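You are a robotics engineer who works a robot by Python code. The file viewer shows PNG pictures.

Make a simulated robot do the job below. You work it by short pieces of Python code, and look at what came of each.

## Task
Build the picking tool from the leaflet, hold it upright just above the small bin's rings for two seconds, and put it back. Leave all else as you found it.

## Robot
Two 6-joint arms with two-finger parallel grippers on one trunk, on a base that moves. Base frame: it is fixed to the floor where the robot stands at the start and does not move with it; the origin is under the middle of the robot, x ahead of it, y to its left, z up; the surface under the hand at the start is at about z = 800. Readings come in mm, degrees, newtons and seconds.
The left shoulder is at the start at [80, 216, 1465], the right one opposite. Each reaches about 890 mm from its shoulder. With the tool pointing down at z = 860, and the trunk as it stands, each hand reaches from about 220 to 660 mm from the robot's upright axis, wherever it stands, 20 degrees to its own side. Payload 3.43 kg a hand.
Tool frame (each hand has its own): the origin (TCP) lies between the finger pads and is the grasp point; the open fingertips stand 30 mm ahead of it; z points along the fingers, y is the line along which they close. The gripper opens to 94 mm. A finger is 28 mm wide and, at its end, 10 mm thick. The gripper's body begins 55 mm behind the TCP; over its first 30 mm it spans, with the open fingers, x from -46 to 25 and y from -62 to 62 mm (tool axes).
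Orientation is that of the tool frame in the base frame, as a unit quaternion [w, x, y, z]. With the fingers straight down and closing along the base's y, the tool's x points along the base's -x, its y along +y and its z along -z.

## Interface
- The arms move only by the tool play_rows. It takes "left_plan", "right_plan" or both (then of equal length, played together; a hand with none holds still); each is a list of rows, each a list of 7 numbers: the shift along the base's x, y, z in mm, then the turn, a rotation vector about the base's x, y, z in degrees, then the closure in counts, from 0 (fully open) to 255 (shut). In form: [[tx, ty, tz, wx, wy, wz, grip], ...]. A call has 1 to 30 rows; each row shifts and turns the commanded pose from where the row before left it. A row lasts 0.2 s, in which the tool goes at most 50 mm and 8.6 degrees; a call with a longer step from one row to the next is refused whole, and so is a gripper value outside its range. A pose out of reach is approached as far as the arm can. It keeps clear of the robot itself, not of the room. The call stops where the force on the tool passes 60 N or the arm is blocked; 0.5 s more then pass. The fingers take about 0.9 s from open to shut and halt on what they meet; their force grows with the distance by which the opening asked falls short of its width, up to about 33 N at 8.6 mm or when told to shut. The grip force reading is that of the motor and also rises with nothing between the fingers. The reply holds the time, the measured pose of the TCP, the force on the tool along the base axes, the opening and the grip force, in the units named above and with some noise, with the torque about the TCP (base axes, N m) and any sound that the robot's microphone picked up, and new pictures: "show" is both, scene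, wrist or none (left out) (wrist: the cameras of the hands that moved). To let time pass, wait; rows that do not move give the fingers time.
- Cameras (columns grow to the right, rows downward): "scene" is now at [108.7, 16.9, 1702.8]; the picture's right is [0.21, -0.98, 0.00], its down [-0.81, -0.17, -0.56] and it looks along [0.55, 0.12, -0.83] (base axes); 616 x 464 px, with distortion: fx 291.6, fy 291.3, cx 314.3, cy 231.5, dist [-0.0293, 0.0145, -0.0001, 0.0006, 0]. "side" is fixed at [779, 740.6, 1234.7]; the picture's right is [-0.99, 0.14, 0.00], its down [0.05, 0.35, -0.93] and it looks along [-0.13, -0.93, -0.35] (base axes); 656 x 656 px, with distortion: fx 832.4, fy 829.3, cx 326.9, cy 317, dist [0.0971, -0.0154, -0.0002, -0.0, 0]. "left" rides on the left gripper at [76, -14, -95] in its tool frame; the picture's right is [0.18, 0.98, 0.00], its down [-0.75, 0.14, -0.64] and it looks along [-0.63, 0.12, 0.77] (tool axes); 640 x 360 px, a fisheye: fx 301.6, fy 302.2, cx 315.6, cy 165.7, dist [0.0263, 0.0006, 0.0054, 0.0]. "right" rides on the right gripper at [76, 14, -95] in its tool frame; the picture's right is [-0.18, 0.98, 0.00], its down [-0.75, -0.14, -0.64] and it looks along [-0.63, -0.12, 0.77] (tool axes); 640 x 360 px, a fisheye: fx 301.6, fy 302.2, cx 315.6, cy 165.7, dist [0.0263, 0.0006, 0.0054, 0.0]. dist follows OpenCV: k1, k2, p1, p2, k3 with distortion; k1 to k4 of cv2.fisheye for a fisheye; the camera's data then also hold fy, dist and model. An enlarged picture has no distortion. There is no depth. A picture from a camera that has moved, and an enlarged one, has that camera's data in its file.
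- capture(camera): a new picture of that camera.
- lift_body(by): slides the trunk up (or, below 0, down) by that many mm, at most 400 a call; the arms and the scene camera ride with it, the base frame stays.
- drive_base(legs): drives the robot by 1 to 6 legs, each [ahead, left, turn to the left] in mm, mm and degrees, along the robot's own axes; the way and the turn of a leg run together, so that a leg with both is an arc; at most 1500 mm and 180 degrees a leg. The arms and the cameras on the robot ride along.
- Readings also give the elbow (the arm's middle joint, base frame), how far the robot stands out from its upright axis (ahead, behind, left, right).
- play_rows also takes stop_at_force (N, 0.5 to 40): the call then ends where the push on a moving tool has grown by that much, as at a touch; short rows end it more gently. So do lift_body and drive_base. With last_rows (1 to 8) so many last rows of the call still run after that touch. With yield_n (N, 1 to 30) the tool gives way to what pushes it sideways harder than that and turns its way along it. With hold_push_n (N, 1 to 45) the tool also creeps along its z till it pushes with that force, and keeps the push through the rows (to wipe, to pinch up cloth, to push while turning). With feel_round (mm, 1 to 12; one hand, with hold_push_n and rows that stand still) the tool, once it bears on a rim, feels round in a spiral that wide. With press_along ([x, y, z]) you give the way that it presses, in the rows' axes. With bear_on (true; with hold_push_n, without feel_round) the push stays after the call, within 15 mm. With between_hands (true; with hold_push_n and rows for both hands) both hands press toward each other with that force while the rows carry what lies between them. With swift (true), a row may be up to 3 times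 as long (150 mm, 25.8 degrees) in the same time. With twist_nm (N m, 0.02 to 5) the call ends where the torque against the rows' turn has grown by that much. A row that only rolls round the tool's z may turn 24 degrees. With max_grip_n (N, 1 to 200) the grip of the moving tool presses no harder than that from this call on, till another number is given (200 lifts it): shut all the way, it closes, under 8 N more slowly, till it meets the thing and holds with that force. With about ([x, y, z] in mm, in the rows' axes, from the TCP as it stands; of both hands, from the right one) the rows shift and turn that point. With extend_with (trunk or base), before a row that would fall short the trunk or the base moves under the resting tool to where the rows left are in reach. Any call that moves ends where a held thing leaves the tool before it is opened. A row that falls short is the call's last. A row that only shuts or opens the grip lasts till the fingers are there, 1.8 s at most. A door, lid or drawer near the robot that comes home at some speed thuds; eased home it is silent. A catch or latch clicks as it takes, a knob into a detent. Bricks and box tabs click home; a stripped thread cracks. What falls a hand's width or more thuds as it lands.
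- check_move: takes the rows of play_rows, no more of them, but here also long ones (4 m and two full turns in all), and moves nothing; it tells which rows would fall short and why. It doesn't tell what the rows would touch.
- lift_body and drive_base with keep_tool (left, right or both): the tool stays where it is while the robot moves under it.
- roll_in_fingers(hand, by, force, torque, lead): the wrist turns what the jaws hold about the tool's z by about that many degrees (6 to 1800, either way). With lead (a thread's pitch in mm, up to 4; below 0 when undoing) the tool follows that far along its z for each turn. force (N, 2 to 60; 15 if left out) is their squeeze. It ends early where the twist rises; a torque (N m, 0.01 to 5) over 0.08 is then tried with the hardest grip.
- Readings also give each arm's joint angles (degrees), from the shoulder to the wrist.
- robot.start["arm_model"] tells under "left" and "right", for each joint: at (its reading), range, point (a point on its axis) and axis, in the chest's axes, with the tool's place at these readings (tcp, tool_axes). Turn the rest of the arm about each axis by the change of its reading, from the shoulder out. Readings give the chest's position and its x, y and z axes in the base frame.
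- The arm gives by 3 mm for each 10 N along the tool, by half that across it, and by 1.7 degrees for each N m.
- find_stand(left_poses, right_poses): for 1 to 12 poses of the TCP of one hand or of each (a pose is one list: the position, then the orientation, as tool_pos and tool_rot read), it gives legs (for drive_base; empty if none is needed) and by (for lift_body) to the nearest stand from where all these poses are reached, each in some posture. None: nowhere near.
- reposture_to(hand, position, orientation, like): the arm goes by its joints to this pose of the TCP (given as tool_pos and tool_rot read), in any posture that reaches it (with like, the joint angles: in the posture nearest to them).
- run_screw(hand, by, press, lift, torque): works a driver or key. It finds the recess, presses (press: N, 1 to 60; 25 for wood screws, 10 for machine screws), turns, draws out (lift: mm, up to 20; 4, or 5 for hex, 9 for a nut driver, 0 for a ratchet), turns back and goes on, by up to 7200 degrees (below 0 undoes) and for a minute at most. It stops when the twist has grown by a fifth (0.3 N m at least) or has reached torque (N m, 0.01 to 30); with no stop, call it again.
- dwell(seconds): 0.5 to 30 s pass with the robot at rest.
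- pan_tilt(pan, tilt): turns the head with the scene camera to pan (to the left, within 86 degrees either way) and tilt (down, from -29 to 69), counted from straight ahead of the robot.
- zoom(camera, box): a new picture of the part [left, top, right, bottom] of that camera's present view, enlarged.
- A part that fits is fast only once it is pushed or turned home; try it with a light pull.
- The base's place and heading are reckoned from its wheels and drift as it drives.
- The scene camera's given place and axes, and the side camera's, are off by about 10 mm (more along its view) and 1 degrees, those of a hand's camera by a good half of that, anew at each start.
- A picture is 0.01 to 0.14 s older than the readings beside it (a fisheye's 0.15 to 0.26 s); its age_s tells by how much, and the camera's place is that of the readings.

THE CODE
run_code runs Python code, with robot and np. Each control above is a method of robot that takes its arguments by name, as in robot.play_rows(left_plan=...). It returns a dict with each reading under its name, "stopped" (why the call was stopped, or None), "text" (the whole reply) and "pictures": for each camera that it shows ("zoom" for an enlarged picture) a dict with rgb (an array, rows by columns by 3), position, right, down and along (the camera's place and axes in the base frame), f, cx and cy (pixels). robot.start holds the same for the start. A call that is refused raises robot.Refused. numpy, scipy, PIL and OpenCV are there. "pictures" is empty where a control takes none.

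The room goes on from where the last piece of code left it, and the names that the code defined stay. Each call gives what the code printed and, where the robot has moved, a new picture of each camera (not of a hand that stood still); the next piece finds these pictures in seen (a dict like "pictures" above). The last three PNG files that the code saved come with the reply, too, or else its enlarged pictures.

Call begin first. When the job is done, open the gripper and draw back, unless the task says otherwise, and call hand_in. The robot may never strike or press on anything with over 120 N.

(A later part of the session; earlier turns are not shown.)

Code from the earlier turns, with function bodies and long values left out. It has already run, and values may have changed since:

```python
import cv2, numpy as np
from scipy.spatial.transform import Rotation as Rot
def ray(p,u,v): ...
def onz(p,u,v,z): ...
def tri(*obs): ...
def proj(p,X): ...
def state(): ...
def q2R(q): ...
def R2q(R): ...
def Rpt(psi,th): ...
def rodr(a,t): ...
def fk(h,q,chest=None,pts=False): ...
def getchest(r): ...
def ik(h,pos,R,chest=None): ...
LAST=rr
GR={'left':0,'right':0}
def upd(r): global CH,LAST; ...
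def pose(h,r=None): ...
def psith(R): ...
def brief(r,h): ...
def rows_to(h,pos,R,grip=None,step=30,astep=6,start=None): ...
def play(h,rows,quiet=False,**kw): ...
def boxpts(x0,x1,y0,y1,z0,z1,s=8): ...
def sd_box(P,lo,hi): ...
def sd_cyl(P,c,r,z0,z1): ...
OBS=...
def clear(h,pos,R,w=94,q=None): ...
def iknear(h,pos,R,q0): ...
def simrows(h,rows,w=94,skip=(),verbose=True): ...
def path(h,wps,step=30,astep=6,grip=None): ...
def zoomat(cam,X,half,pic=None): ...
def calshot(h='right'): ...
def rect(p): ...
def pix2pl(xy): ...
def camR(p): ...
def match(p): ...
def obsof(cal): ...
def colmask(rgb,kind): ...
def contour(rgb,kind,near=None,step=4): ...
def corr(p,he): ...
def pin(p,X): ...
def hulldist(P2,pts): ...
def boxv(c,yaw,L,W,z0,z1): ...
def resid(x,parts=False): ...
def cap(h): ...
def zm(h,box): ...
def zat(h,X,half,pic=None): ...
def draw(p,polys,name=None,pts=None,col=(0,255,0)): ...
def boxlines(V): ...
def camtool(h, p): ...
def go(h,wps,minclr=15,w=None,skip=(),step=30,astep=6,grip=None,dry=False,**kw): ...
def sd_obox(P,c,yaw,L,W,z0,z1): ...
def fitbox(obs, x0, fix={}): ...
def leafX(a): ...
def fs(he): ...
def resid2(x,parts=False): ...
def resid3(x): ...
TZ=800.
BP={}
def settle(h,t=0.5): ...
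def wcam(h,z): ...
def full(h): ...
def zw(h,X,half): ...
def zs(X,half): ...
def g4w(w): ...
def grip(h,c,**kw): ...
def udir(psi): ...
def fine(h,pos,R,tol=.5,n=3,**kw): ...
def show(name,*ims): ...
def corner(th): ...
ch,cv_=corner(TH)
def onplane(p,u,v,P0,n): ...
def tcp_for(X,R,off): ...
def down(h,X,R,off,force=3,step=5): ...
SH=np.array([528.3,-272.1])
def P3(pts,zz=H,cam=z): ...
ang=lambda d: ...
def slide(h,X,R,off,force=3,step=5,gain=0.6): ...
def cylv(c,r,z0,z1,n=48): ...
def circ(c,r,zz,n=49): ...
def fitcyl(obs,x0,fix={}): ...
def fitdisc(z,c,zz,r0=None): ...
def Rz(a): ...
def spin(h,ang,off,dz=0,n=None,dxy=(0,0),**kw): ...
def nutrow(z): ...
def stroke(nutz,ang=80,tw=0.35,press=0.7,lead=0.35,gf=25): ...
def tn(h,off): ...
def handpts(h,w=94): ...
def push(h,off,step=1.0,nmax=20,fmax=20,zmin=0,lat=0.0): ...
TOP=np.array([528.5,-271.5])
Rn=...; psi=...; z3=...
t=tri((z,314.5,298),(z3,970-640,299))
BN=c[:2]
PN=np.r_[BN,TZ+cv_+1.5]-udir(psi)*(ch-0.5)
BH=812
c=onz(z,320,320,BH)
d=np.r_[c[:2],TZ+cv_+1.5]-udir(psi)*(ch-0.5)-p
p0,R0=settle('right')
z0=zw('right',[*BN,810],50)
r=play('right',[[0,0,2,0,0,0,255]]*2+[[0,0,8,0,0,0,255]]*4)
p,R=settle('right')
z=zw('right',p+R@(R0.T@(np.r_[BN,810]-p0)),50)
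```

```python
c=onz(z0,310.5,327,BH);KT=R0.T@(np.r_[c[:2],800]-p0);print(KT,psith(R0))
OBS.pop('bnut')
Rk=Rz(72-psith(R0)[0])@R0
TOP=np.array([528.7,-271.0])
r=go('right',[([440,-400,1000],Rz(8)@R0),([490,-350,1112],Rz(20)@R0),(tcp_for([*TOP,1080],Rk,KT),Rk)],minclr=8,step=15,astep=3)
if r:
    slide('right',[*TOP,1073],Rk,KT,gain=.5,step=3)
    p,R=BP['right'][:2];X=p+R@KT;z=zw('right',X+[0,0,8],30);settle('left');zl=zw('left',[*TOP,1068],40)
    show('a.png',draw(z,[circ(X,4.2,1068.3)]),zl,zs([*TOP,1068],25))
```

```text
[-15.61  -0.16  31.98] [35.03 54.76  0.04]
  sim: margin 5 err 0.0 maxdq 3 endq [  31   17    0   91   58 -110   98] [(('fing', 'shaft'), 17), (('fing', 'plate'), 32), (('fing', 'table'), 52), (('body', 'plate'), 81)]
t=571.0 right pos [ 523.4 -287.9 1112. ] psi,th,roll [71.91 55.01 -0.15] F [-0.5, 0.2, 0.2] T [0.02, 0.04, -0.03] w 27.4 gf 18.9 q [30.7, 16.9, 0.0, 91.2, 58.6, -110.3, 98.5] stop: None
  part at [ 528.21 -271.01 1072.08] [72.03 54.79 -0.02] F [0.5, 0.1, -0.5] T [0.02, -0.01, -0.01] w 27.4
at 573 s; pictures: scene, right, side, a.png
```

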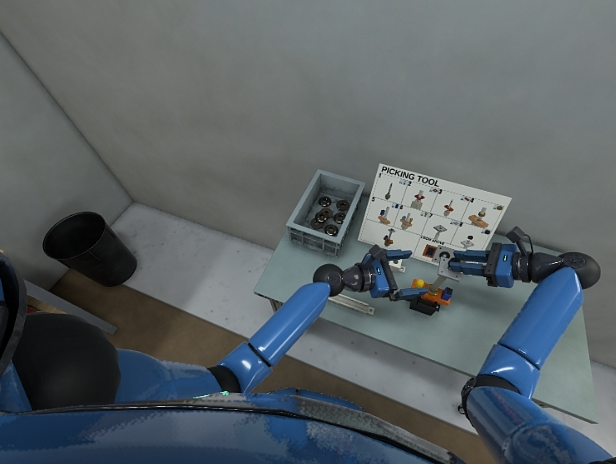

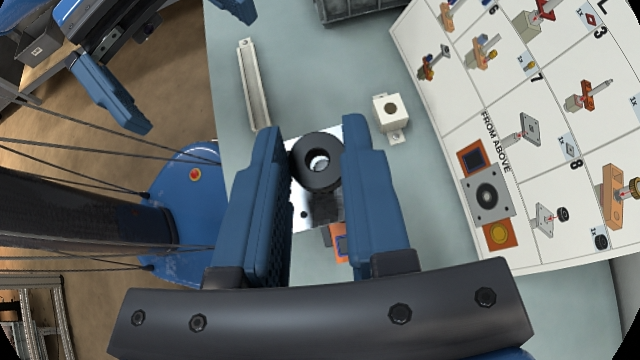

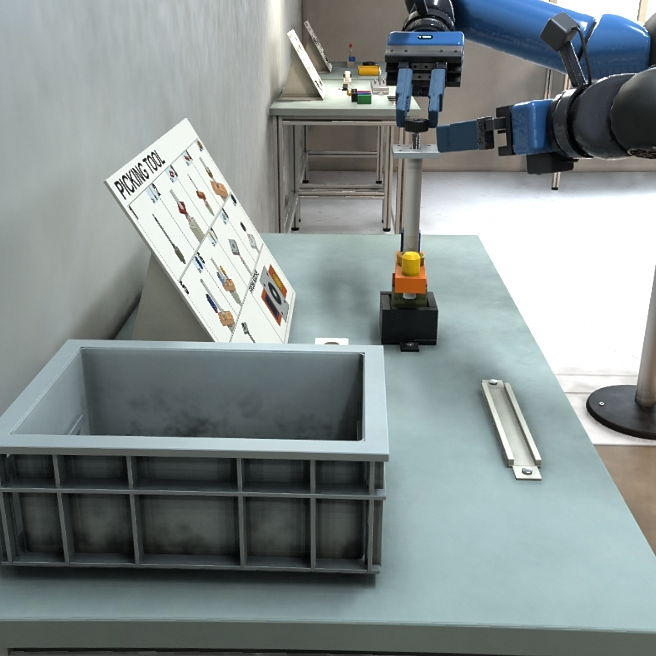

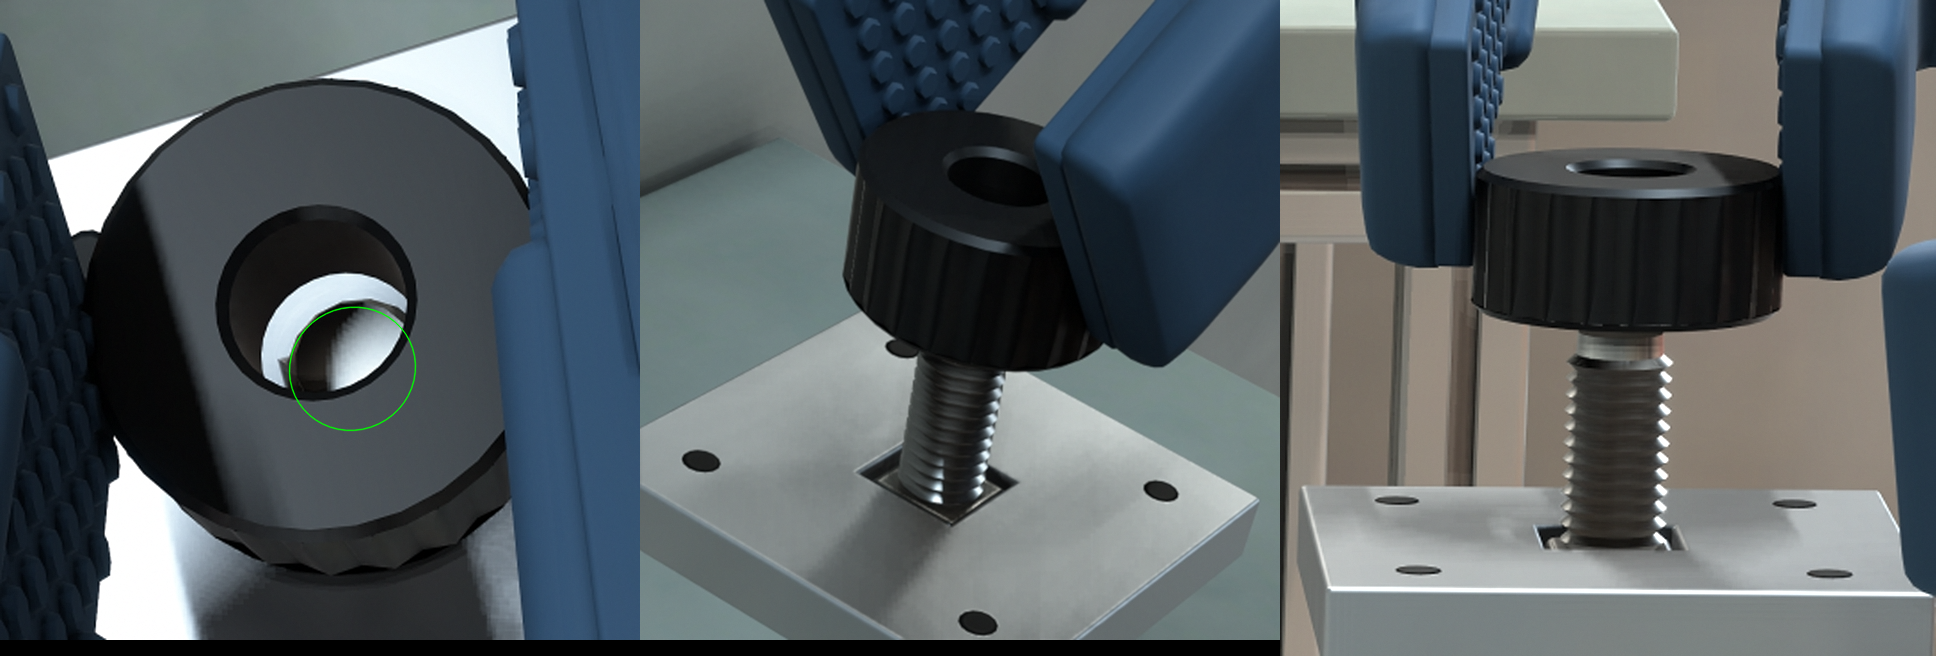

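```python
r=play('right',[[.3,0,-1,0,0,0,255]]+[[0,0,-.8,0,0,0,255]]*28,stop_at_force=4)
p,R=settle('right');X=p+R@KT;print(X,psith(R),LAST['right_wrist_force']);z=zw('right',X+[0,0,8],30);settle('left');zl=zw('left',[*TOP,1060],40)
zk0=zs([*TOP,1060],25)
show('a.png',z,zl,zk0)
```

```text
t=578.1 right pos [ 523.7 -286.3 1088.2] psi,th,roll [72.22 54.76 -0.14] F [-0.1, 1.0, 1.6] T [0.03, 0.01, -0.01] w 27.4 gf 19.0 q [30.5, 16.4, 0.0, 87.6, 57.1, -108.2, 94.6] stop: stopped in row 21 (right hand): the force on the tool changed by as much as was asked; the commanded pose now lies on the row's line, as far along as the tool got
   > stopped in row 21 (right hand): the force on the tool changed by as much as was asked; the commanded pose now lies on the row's line, as far along as the tool got
[ 528.57 -270.7  1056.4 ] [72.07 54.82 -0.07] [-0.4, 0.1, 0.5]
at 579 s; pictures: scene, right, side, a.png
```

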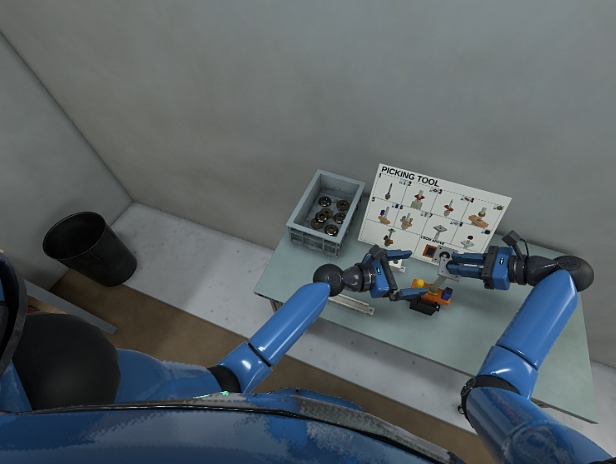

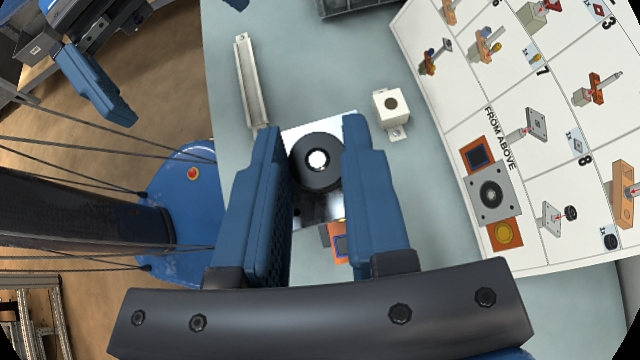

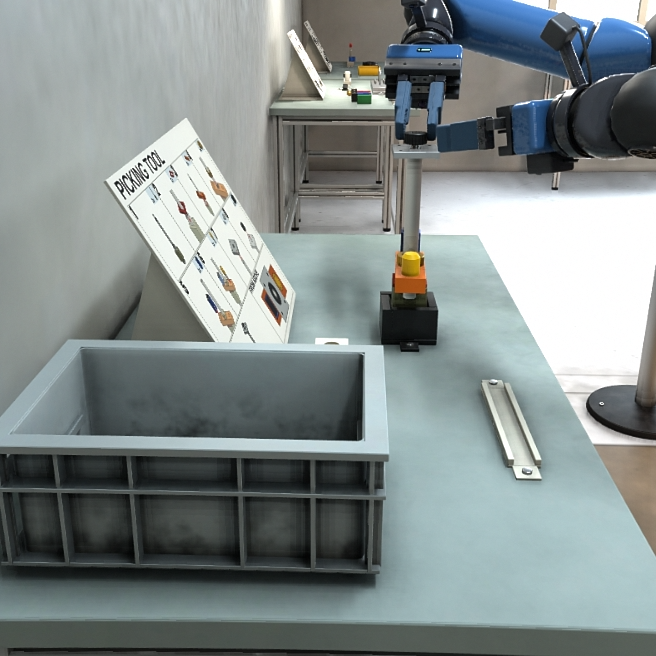

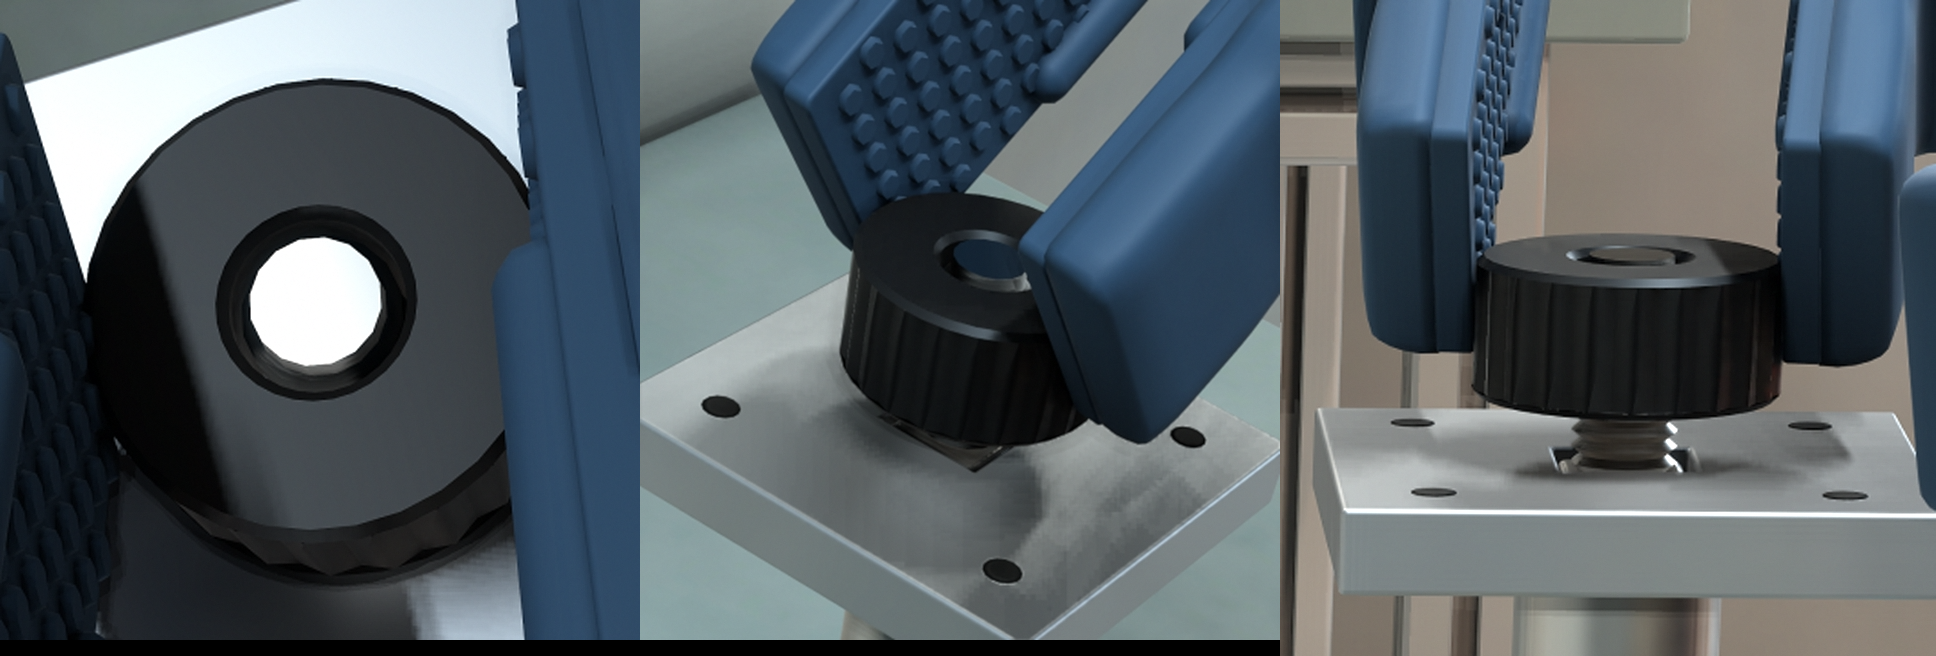

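```python
p,R=pose('left');play('left',rows_to('left',p+[5,45,0],R,step=15),quiet=True)
for a in(8,12,16,20,72,76,80):
    Ra=Rpt(a,54.8);print(a,[(np.round(q).astype(int).tolist(),round(m,1)) for q,m in ik('right',tcp_for([*TOP,1056],Ra,KT),Ra) if abs(q[4])<100])
HIST=[zk0['rgb']]
def stroke2(nutz,hi=77,lo=17,tw=0.2,press=0.5,lead=0.27,gf=22,first=False):
    h='right'
    if not first:
        r=play(h,[[0,0,0,0,0,0,g4w(38)]],quiet=True)
        p,R=settle(h);X=p+R@KT;psi=psith(R)[0]
        d=(np.r_[TOP,nutz]-X)*[.4,.4,.6]
        tilt=np.degrees(Rot.from_matrix(Rpt(psi,54.8)@R.T).as_rotvec())*.6
        a=hi-psi;n=int(np.ceil(abs(a)/6))
        r=play(h,[[*map(float,d/n),float(tilt[0]/n),float(tilt[1]/n),a/n,GR[h]]]*n,about=[float(v) for v in R@KT],quiet=True)
        if r['stopped']: return r
        r=play(h,[[0,0,0,0,0,0,255]],max_grip_n=gf,quiet=True)
    p,R=pose(h);g=(p+R@KT,LAST['right_grip_width'])
    a=psith(R)[0]-lo;n=int(np.ceil(a/5))
    r=play(h,[[0,0,-press,0,0,0,255]]+[[0,0,-lead/n,0,0,-a/n,255]]*n,about=[float(v) for v in R@KT],twist_nm=tw,quiet=True)
    p,R=settle(h);X=p+R@KT
    print(' grip',g,'end',X,psith(R),'F',LAST['right_wrist_force'],'Tnut',tn(h,KT),[l for l in r['text'].split('\n') if 'heard' in l or 'reach' in l])
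    HIST.append(zs([*TOP,1060],25)['rgb'])
    return r
r=stroke2(1056,first=True,press=1.0)
nz=1056
for i in range(3):
    if r['stopped']: break
    r=stroke2(nz);nz-=.25
show('a.png',*[h[180:560,150:450] for h in HIST])
```

```text
8 [([17, -11, 0, 120, 24, -59, 152], np.float64(20.1))]
12 [([19, -10, 0, 119, 29, -61, 146], np.float64(26.2))]
16 [([22, -9, 0, 118, 33, -65, 140], np.float64(29.3))]
20 [([23, -8, 0, 116, 37, -68, 135], np.float64(30.6))]
72 [([31, 17, 0, 87, 57, -108, 94], np.float64(7.0))]
76 [([30, 19, 0, 84, 57, -110, 92], np.float64(4.5))]
80 [([30, 21, 0, 81, 57, -113, 89], np.float64(2.2))]
 grip (array([ 528.7 , -269.84, 1057.02]), 27.4) end [ 528.64 -271.53 1057.29] [16.83 54.91  0.03] F [0.0, -0.3, 0.6] Tnut [0.01 0.02 0.  ] []
 grip (array([ 528.75, -270.64, 1054.86]), 27.4) end [ 529.27 -271.9  1054.46] [17.   54.57 -0.11] F [-1.1, 0.0, -0.2] Tnut [0.02 0.13 0.  ] []
 grip (array([ 529.06, -271.06, 1055.51]), 27.4) end [ 528.4  -270.58 1055.6 ] [16.97 54.83 -0.02] F [-0.2, -0.7, 0.3] Tnut [ 0.   -0.03  0.01] []
 grip (array([ 529.55, -271.46, 1055.16]), 27.4) end [ 529.21 -271.33 1054.19] [16.84 54.81 -0.03] F [0.2, 1.5, -0.2] Tnut [-0.05 -0.01 -0.02] []
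at 610 s; pictures: scene, right, left, side, a.png
```

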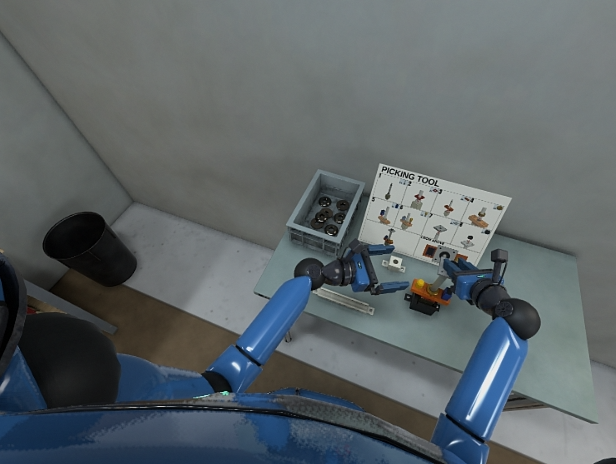

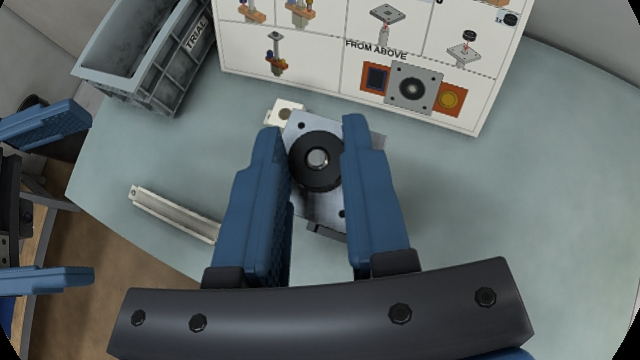

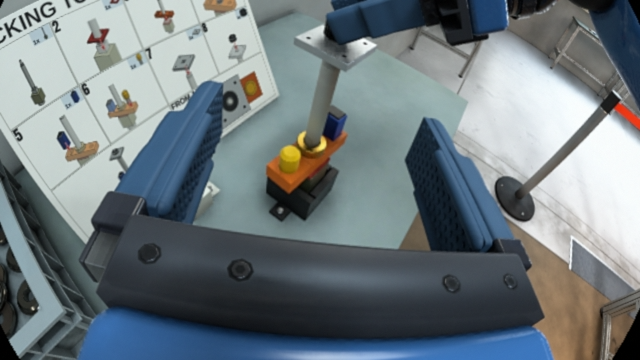

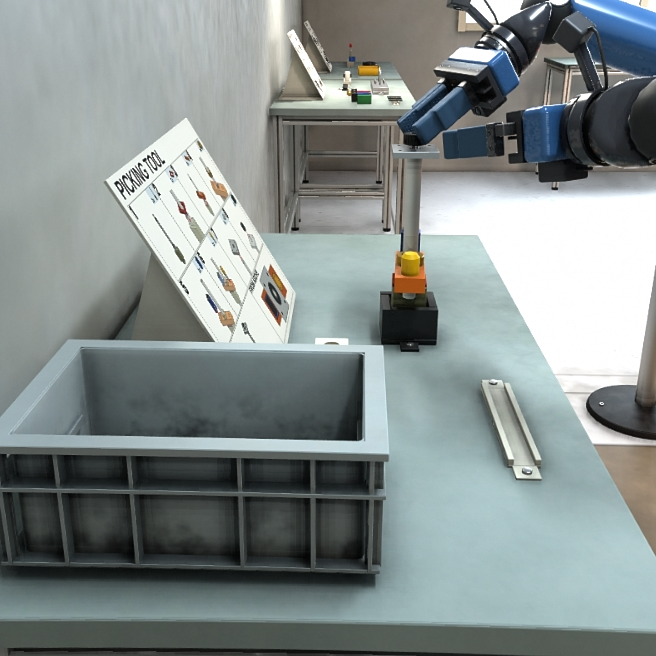

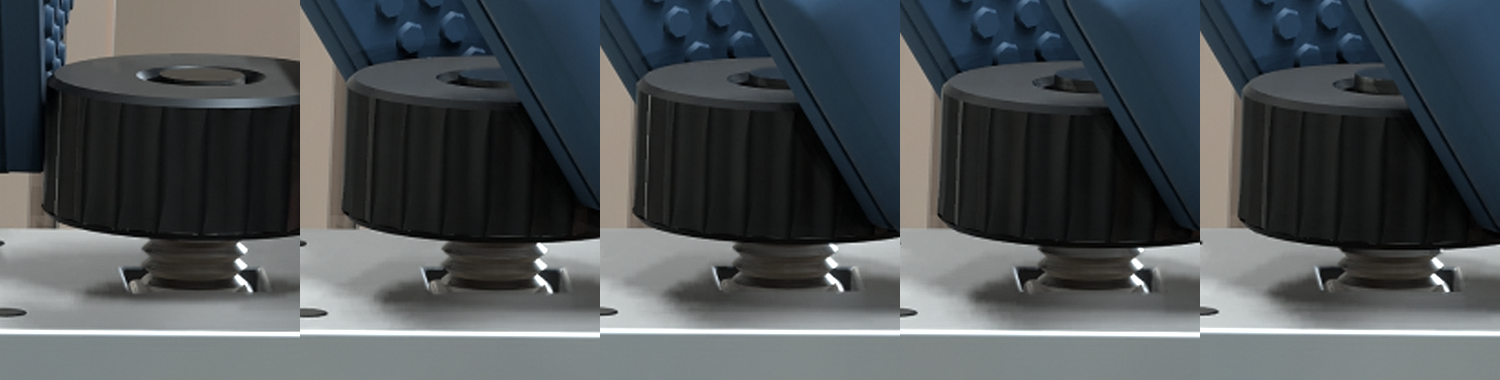

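```python
nz=1055.1
for i in range(14):
    r=stroke2(max(nz,1050.3),lo=5,lead=.3,press=.3);nz-=.3
    if r['stopped']: break
print(nz)
show('a.png',*[h[180:560,150:450] for h in HIST[-11::2]])
```

```text
grip (array([ 529.87, -272.47, 1054.31]), 27.4) end [ 529.03 -271.23 1055.1 ] [ 5.23 54.7   0.19] F [-0.2, -0.1, 0.3] Tnut [-0.01  0.03  0.  ] []
 grip (array([ 529.03, -271.  , 1055.36]), 28.0) end [ 529.67 -271.24 1054.59] [ 5.29 55.03 -0.14] F [-0.3, -0.4, 2.2] Tnut [-0.03  0.03 -0.  ] []
 grip (array([ 528.16, -271.16, 1054.47]), 27.4) end [ 529.91 -272.62 1053.05] [ 4.81 54.57 -0.01] F [-1.2, 0.9, 0.6] Tnut [-0.08  0.04 -0.04] []
 grip (array([ 530.52, -270.01, 1053.94]), 28.0) end [ 529.6  -271.16 1052.99] [ 5.16 54.77  0.22] F [-0.8, -0.6, 0.2] Tnut [ 0.02  0.01 -0.01] []
 grip (array([ 527.54, -271.9 , 1054.71]), 28.1) end [ 528.55 -272.44 1054.8 ] [ 5.15 54.81 -0.14] F [-0.1, 0.9, 0.4] Tnut [0.   0.08 0.  ] []
 grip (array([ 529.61, -270.32, 1053.5 ]), 27.7) end [ 529.06 -269.88 1052.66] [ 5.25 54.52  0.02] F [0.7, -0.2, -3.8] Tnut [0.07 0.05 0.03] []
 grip (array([ 529.22, -269.33, 1056.25]), 27.9) end [ 529.71 -270.57 1054.69] [ 5.   54.74  0.04] F [0.4, -0.9, 0.5] Tnut [-0.   -0.01 -0.01] []
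 grip (array([ 527.91, -269.81, 1052.49]), 27.9) end [ 527.84 -271.46 1052.98] [ 4.81 54.53 -0.06] F [-0.3, -0.7, -3.3] Tnut [0.07 0.04 0.04] []
 grip (array([ 527.8 , -270.01, 1053.54]), 27.5) end [ 527.9  -270.15 1053.34] [ 5.25 54.85  0.19] F [0.6, 0.1, 1.4] Tnut [-0.01  0.07 -0.01] []
 grip (array([ 529.12, -269.32, 1052.73]), 28.0) end [ 528.28 -270.64 1052.44] [ 5.3  54.99 -0.01] F [0.3, 0.4, 3.4] Tnut [ 0.04 -0.    0.04] []
 grip (array([ 529.16, -269.77, 1052.08]), 27.9) end [ 528.66 -269.96 1051.23] [ 4.98 54.97  0.43] F [0.9, -0.6, 3.8] Tnut [-0.15  0.09  0.02] []
 grip (array([ 529.38, -268.03, 1052.07]), 27.9) end [ 529.66 -270.93 1051.27] [ 4.91 54.73  0.17] F [1.1, 0.6, -2.2] Tnut [-0.06  0.03 -0.03] []
 grip (array([ 529.16, -269.97, 1052.57]), 27.8) end [ 527.71 -269.94 1051.19] [ 5.52 55.    0.04] F [0.5, 0.3, 2.9] Tnut [ 0.02 -0.    0.08] []
 grip (array([ 529.07, -269.36, 1052.  ]), 27.6) end [ 528.91 -270.14 1051.34] [ 4.67 55.09  0.12] F [-0.5, -1.1, 1.1] Tnut [-0.18 -0.07 -0.02] []
1050.9000000000005
at 750 s; pictures: scene, right, side, a.png
```

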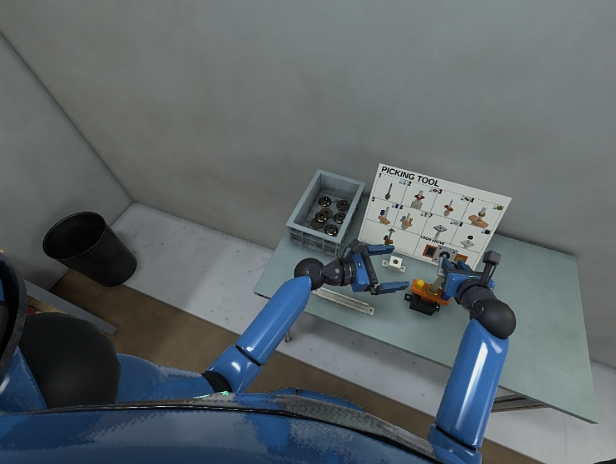

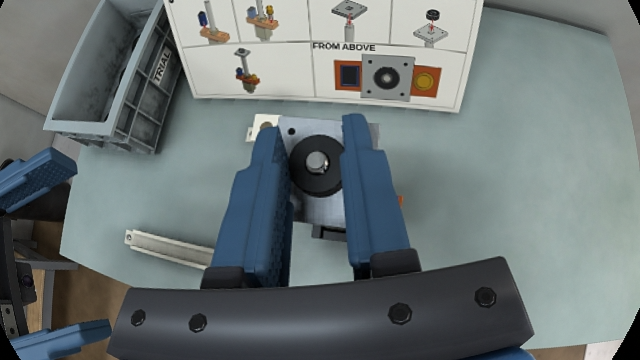

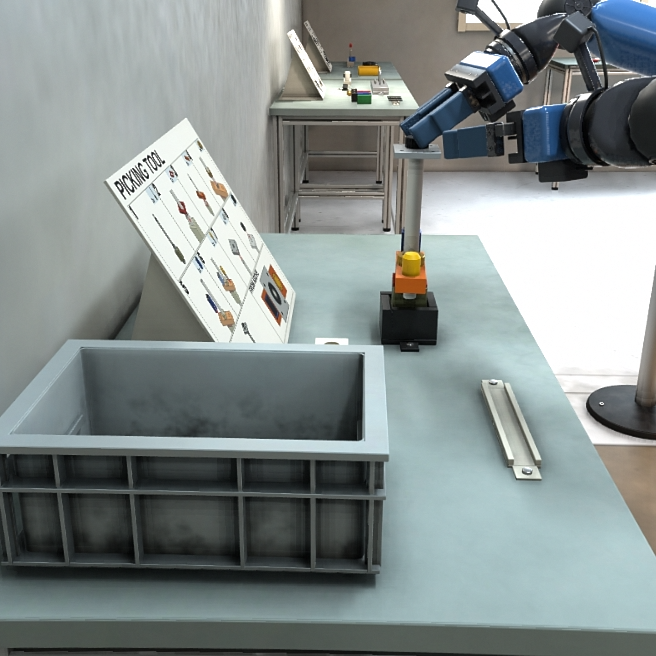

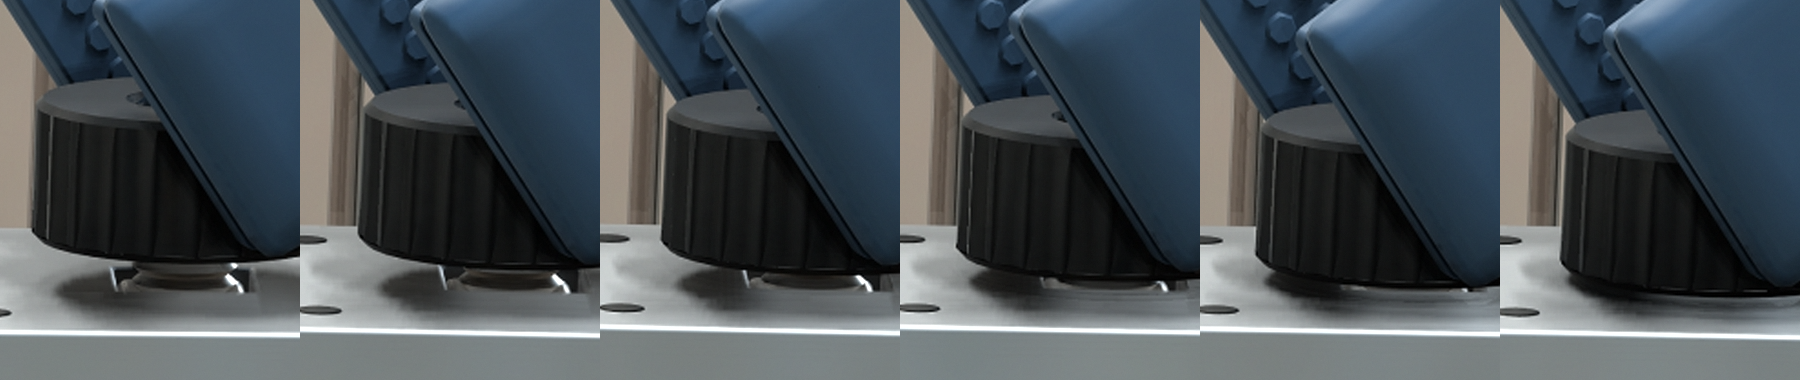

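```python
r=grip('right',g4w(38))
p,R=settle('right');z=zw('right',[*TOP,1065],30)
show('a.png',draw(z,[circ(TOP,4.2,1068.3)]),zs([*TOP,1060],25))
```

```text
t=751.2 right pos [ 511.6 -270.5 1080.9] psi,th,roll [ 4.72 54.94 -0.39] F [0.7, 0.3, 0.8] T [0.0, -0.02, 0.0] w 38.2 gf 0.0 q [14.6, -12.3, 0.0, 119.5, 19.6, -55.5, 157.5] stop: None
at 752 s; pictures: scene, right, side, a.png
```

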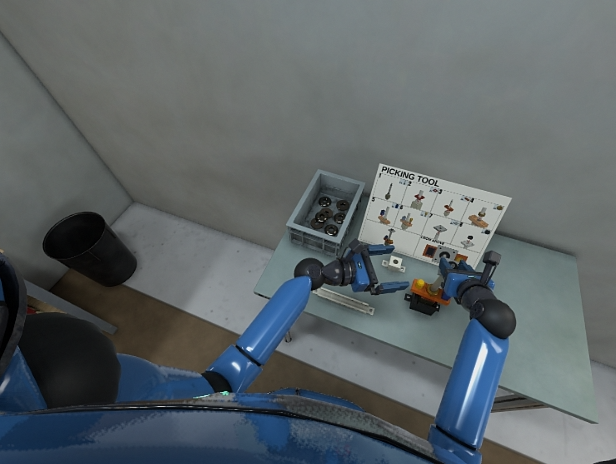

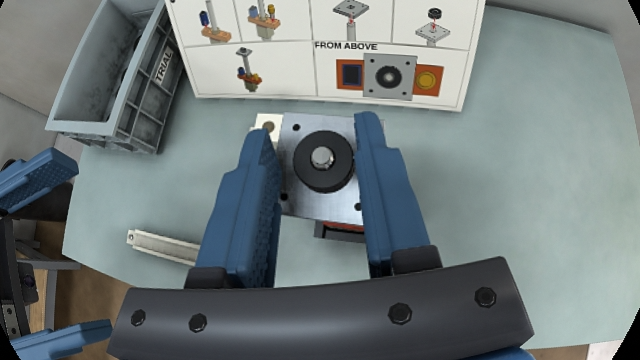

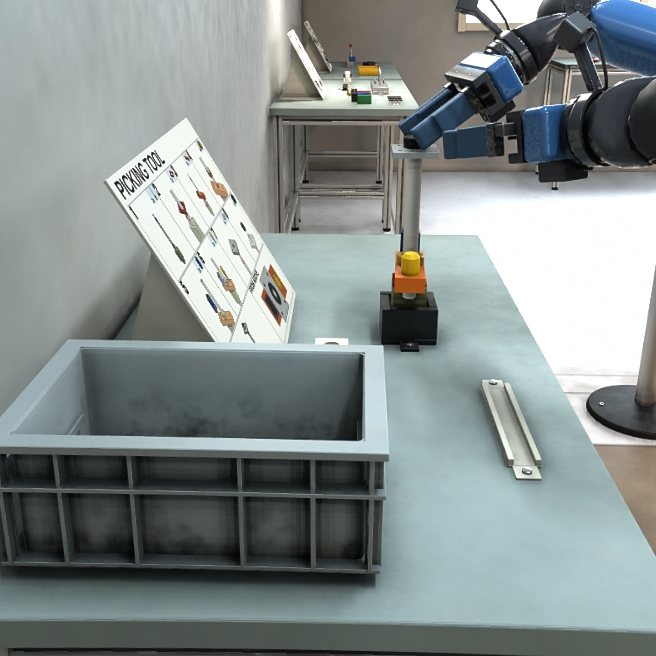

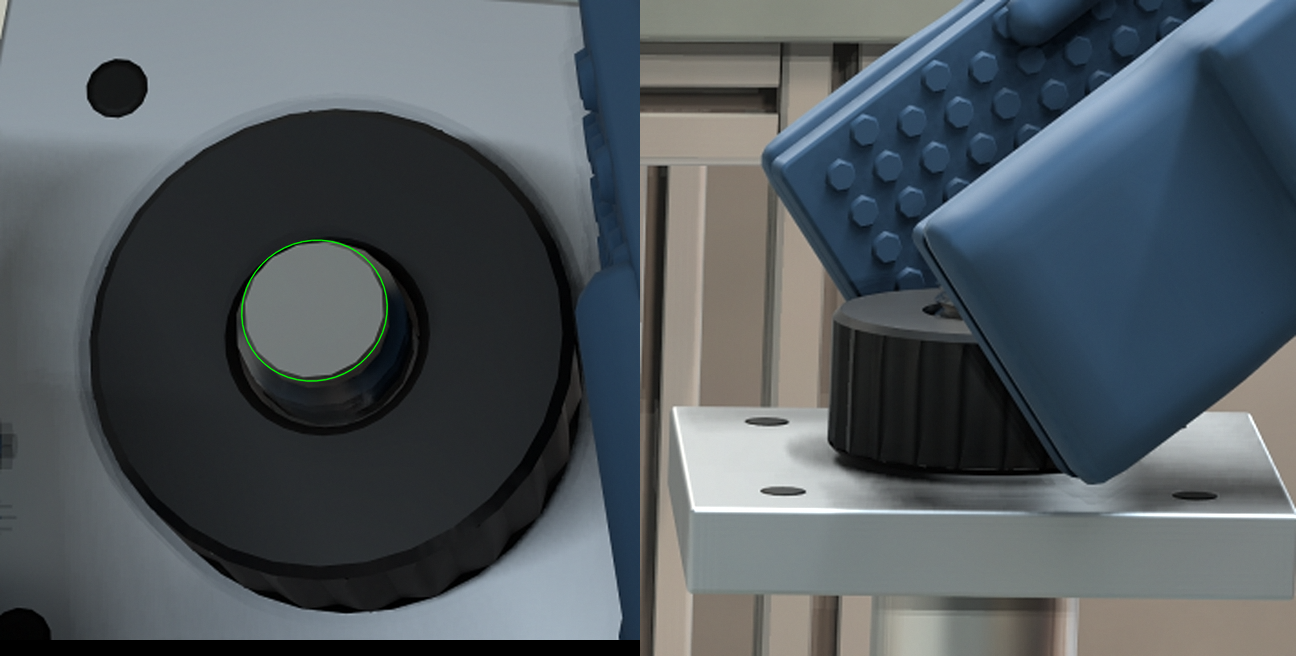

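```python
for i in range(5):
    r=stroke2(1050.6,lo=10,lead=.25,press=.1,gf=30)
    if r['stopped'] or tn('right',KT)[2]>.15: break
show('a.png',*[h[180:560,100:550] for h in HIST[-3:]])
```

```text
grip (array([ 528.44, -270.23, 1050.1 ]), 27.7) end [ 528.66 -271.68 1050.73] [10.19 54.55  0.02] F [0.8, 0.1, 1.3] Tnut [-0.04  0.11 -0.02] []
 grip (array([ 529.96, -271.36, 1048.87]), 27.8) end [ 528.99 -272.31 1049.25] [10.35 54.41  0.  ] F [0.1, 1.7, -0.8] Tnut [-0.01  0.04 -0.03] []
 grip (array([ 528.37, -271.68, 1048.84]), 27.4) end [ 528.95 -271.19 1048.89] [10.04 54.56  0.  ] F [-0.4, 1.1, -0.1] Tnut [-0.02  0.08  0.06] []
t=784.8 right pos [ 521.7 -286.2 1081.7] psi,th,roll [64.12 55.03  0.34] F [0.3, 0.7, -0.3] T [0.01, -0.04, -0.01] w 27.1 gf 33.5 q [31.0, 12.1, 0.0, 92.4, 56.6, -102.3, 98.9] stop: stopped in row 5 (right hand): the torque grew by the amount asked; the commanded pose is now the measured one
   > stopped in row 5 (right hand): the torque grew by the amount asked; the commanded pose is now the measured one
 grip (array([ 528.88, -268.97, 1050.89]), 27.3) end [ 529.05 -270.02 1050.47] [64.23 54.9   0.2 ] F [0.1, 0.5, -0.9] Tnut [-0.02 -0.05 -0.02] []
at 785 s; pictures: scene, right, side, a.png
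```

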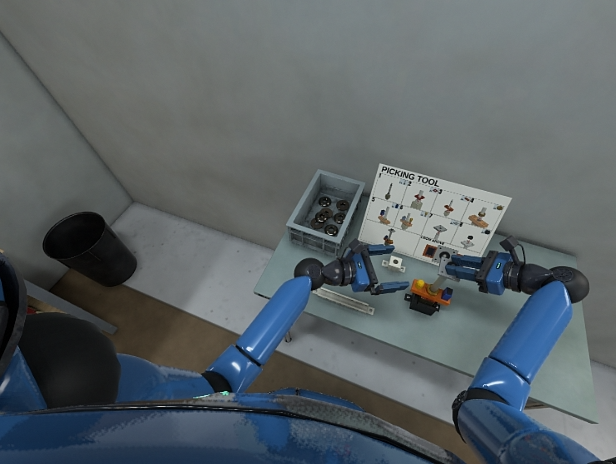

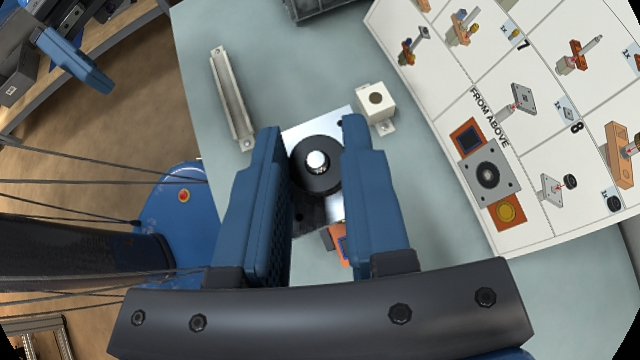

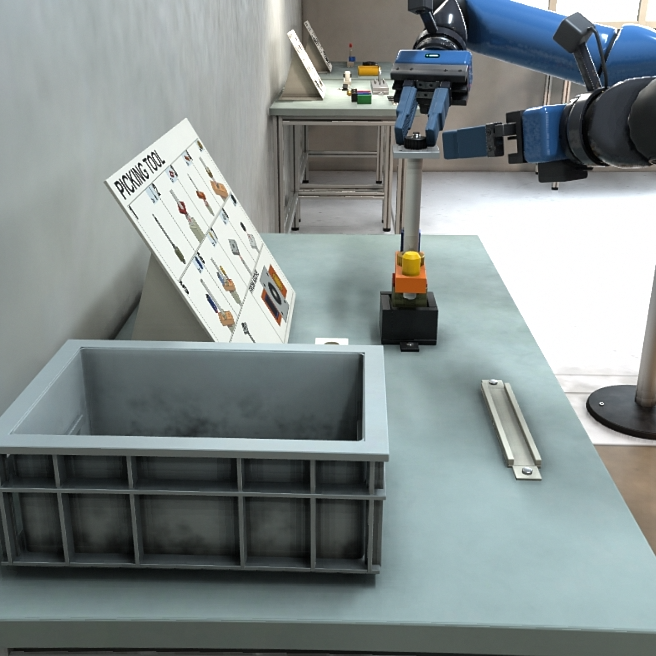

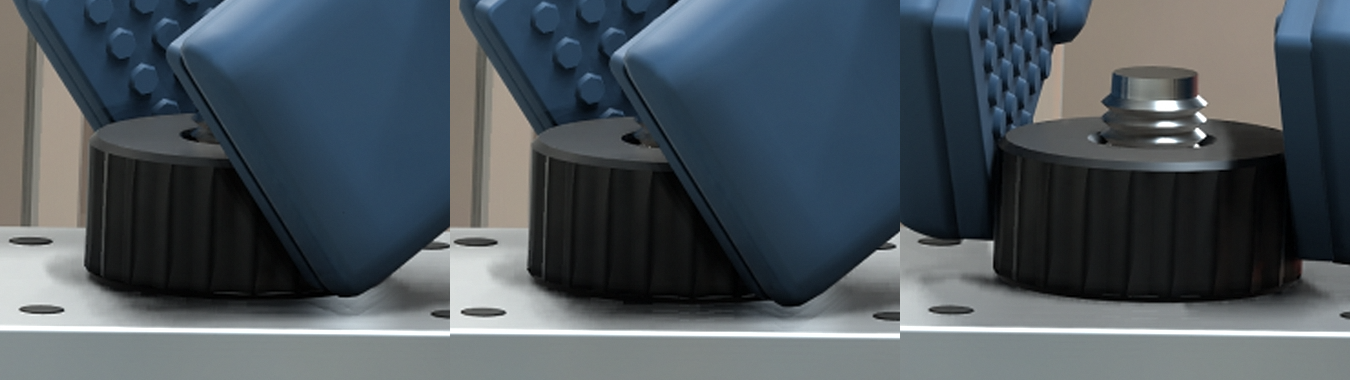

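```python
for i in range(17):
    p,R=pose('right')
    r=play('right',[[0,0,0,0,0,-1.5,255]]*2+[[0,0,0,0,0,0,255]]*2,about=[float(v) for v in R@KT],quiet=True)
    T=tn('right',KT);print(psith(pose('right')[1]),T,r['right_wrist_force'],r['right_grip_width'],[l for l in r['text'].split('\n') if 'heard' in l])
    if T[2]>0.45 or r['stopped']: break
show('a.png',zs([*TOP,1060],25))
```

```text
[61.68 54.77  0.56] [-0.01 -0.11  0.07] [1.1, -0.5, -2.0] 27.1 []
[58.77 54.52  0.25] [-0.1  -0.11  0.17] [0.3, 0.0, -3.9] 27.1 []
[55.7  54.55  0.28] [-0.09 -0.04  0.07] [0.5, 0.7, 0.4] 27.1 []
[52.55 54.39  0.34] [-0.09 -0.    0.18] [0.4, 0.1, -0.4] 27.1 []
[49.71 54.88  0.25] [-0.09  0.19  0.17] [0.7, 0.0, 0.8] 27.1 []
[46.68 54.73  0.3 ] [-0.05  0.16  0.19] [0.2, 0.5, -0.6] 27.1 []
[43.76 54.82  0.35] [-0.04  0.14  0.19] [-0.1, 0.1, -0.7] 27.1 []
[40.79 54.39  0.3 ] [-0.02 -0.02  0.2 ] [-1.1, -0.6, -3.5] 27.0 []
[37.87 54.47  0.35] [-0.13  0.02  0.19] [0.0, -0.3, -0.2] 27.0 []
[35.02 54.42  0.35] [-0.08  0.03  0.22] [1.2, 0.7, -2.9] 27.1 []
[31.55 54.57  0.35] [-0.03  0.11  0.25] [1.2, 0.2, -1.4] 27.1 []
[28.94 54.76  0.26] [-0.02  0.09  0.33] [0.6, -0.2, -3.8] 27.1 []
[25.88 54.9   0.3 ] [-0.03  0.12  0.43] [1.6, 0.1, -1.1] 27.1 []
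[22.91 54.77  0.18] [0.01 0.05 0.36] [0.3, -0.1, -0.8] 27.1 []
[20.14 55.02  0.23] [-0.04  0.18  0.44] [1.9, 0.1, 0.3] 27.1 []
[17.02 54.73  0.39] [-0.06  0.03  0.38] [1.6, -0.2, 0.5] 27.1 []
[14.12 54.91  0.22] [-0.04  0.09  0.32] [0.6, 0.2, -1.1] 27.1 []
at 801 s; pictures: scene, right, side, a.png
```

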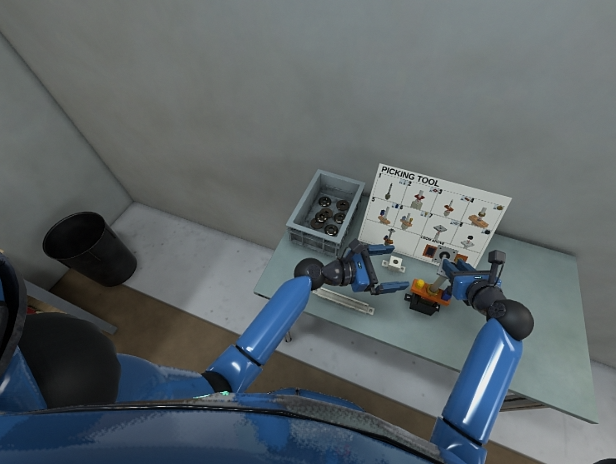

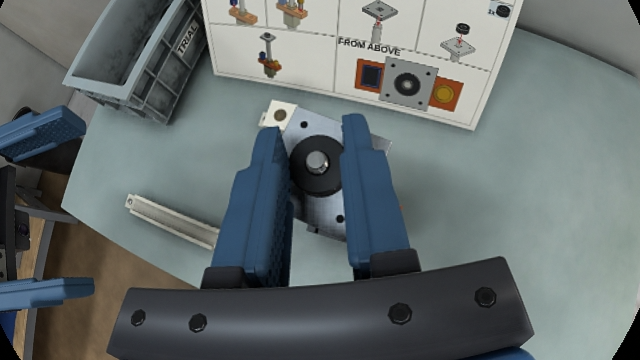

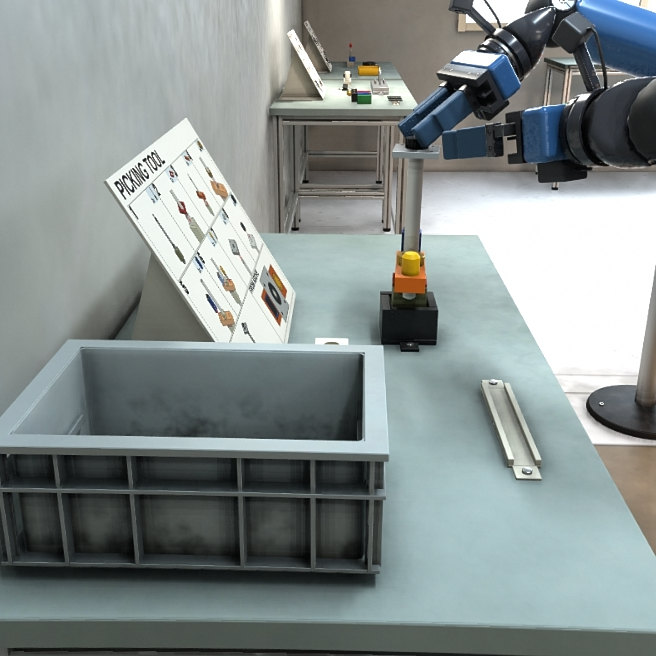

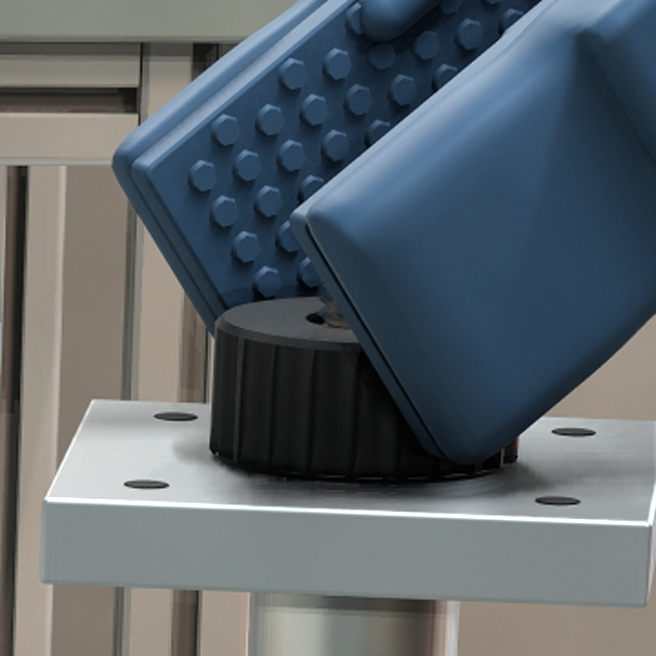

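```python
p,R=pose('right')
r=play('right',[[0,0,0,0,0,1.0,255]],about=[float(v) for v in R@KT],quiet=True)
r=grip('right',g4w(50))
p,R=pose('right')
r=go('right',[(p-udir(14)*45+[0,0,20],R)],minclr=0,step=10)
p,R=settle('right');settle('left')
zr=zw('right',[*TOP,1050],70);zl=zw('left',[*SH,890],50);zl2=zw('left',[*TOP,1050],45)
show('a.png',zr,zl,zl2)
```

```text
t=803.4 right pos [ 511.9 -275.6 1081.9] psi,th,roll [14.14 54.74 -0.06] F [-0.1, 0.3, -0.3] T [-0.01, 0.02, 0.01] w 50.4 gf 0.1 q [20.5, -10.0, 0.0, 117.7, 31.6, -62.3, 142.4] stop: None
  sim: margin 21 err 0.0 maxdq 2 endq [ 26 -15   0 126  35 -68 139] [(('fing', 'plate'), 7), (('fing', 'shaft'), 17), (('body', 'plate'), 68), (('body', 'shaft'), 81)]
t=804.9 right pos [ 467.1 -285.4 1104.3] psi,th,roll [14.03 54.85 -0.1 ] F [1.0, 0.4, -0.2] T [0.01, -0.02, 0.01] w 50.4 gf 0.0 q [26.0, -15.1, 0.0, 126.0, 34.7, -67.8, 139.4] stop: None
at 806 s; pictures: scene, right, side, a.png
```

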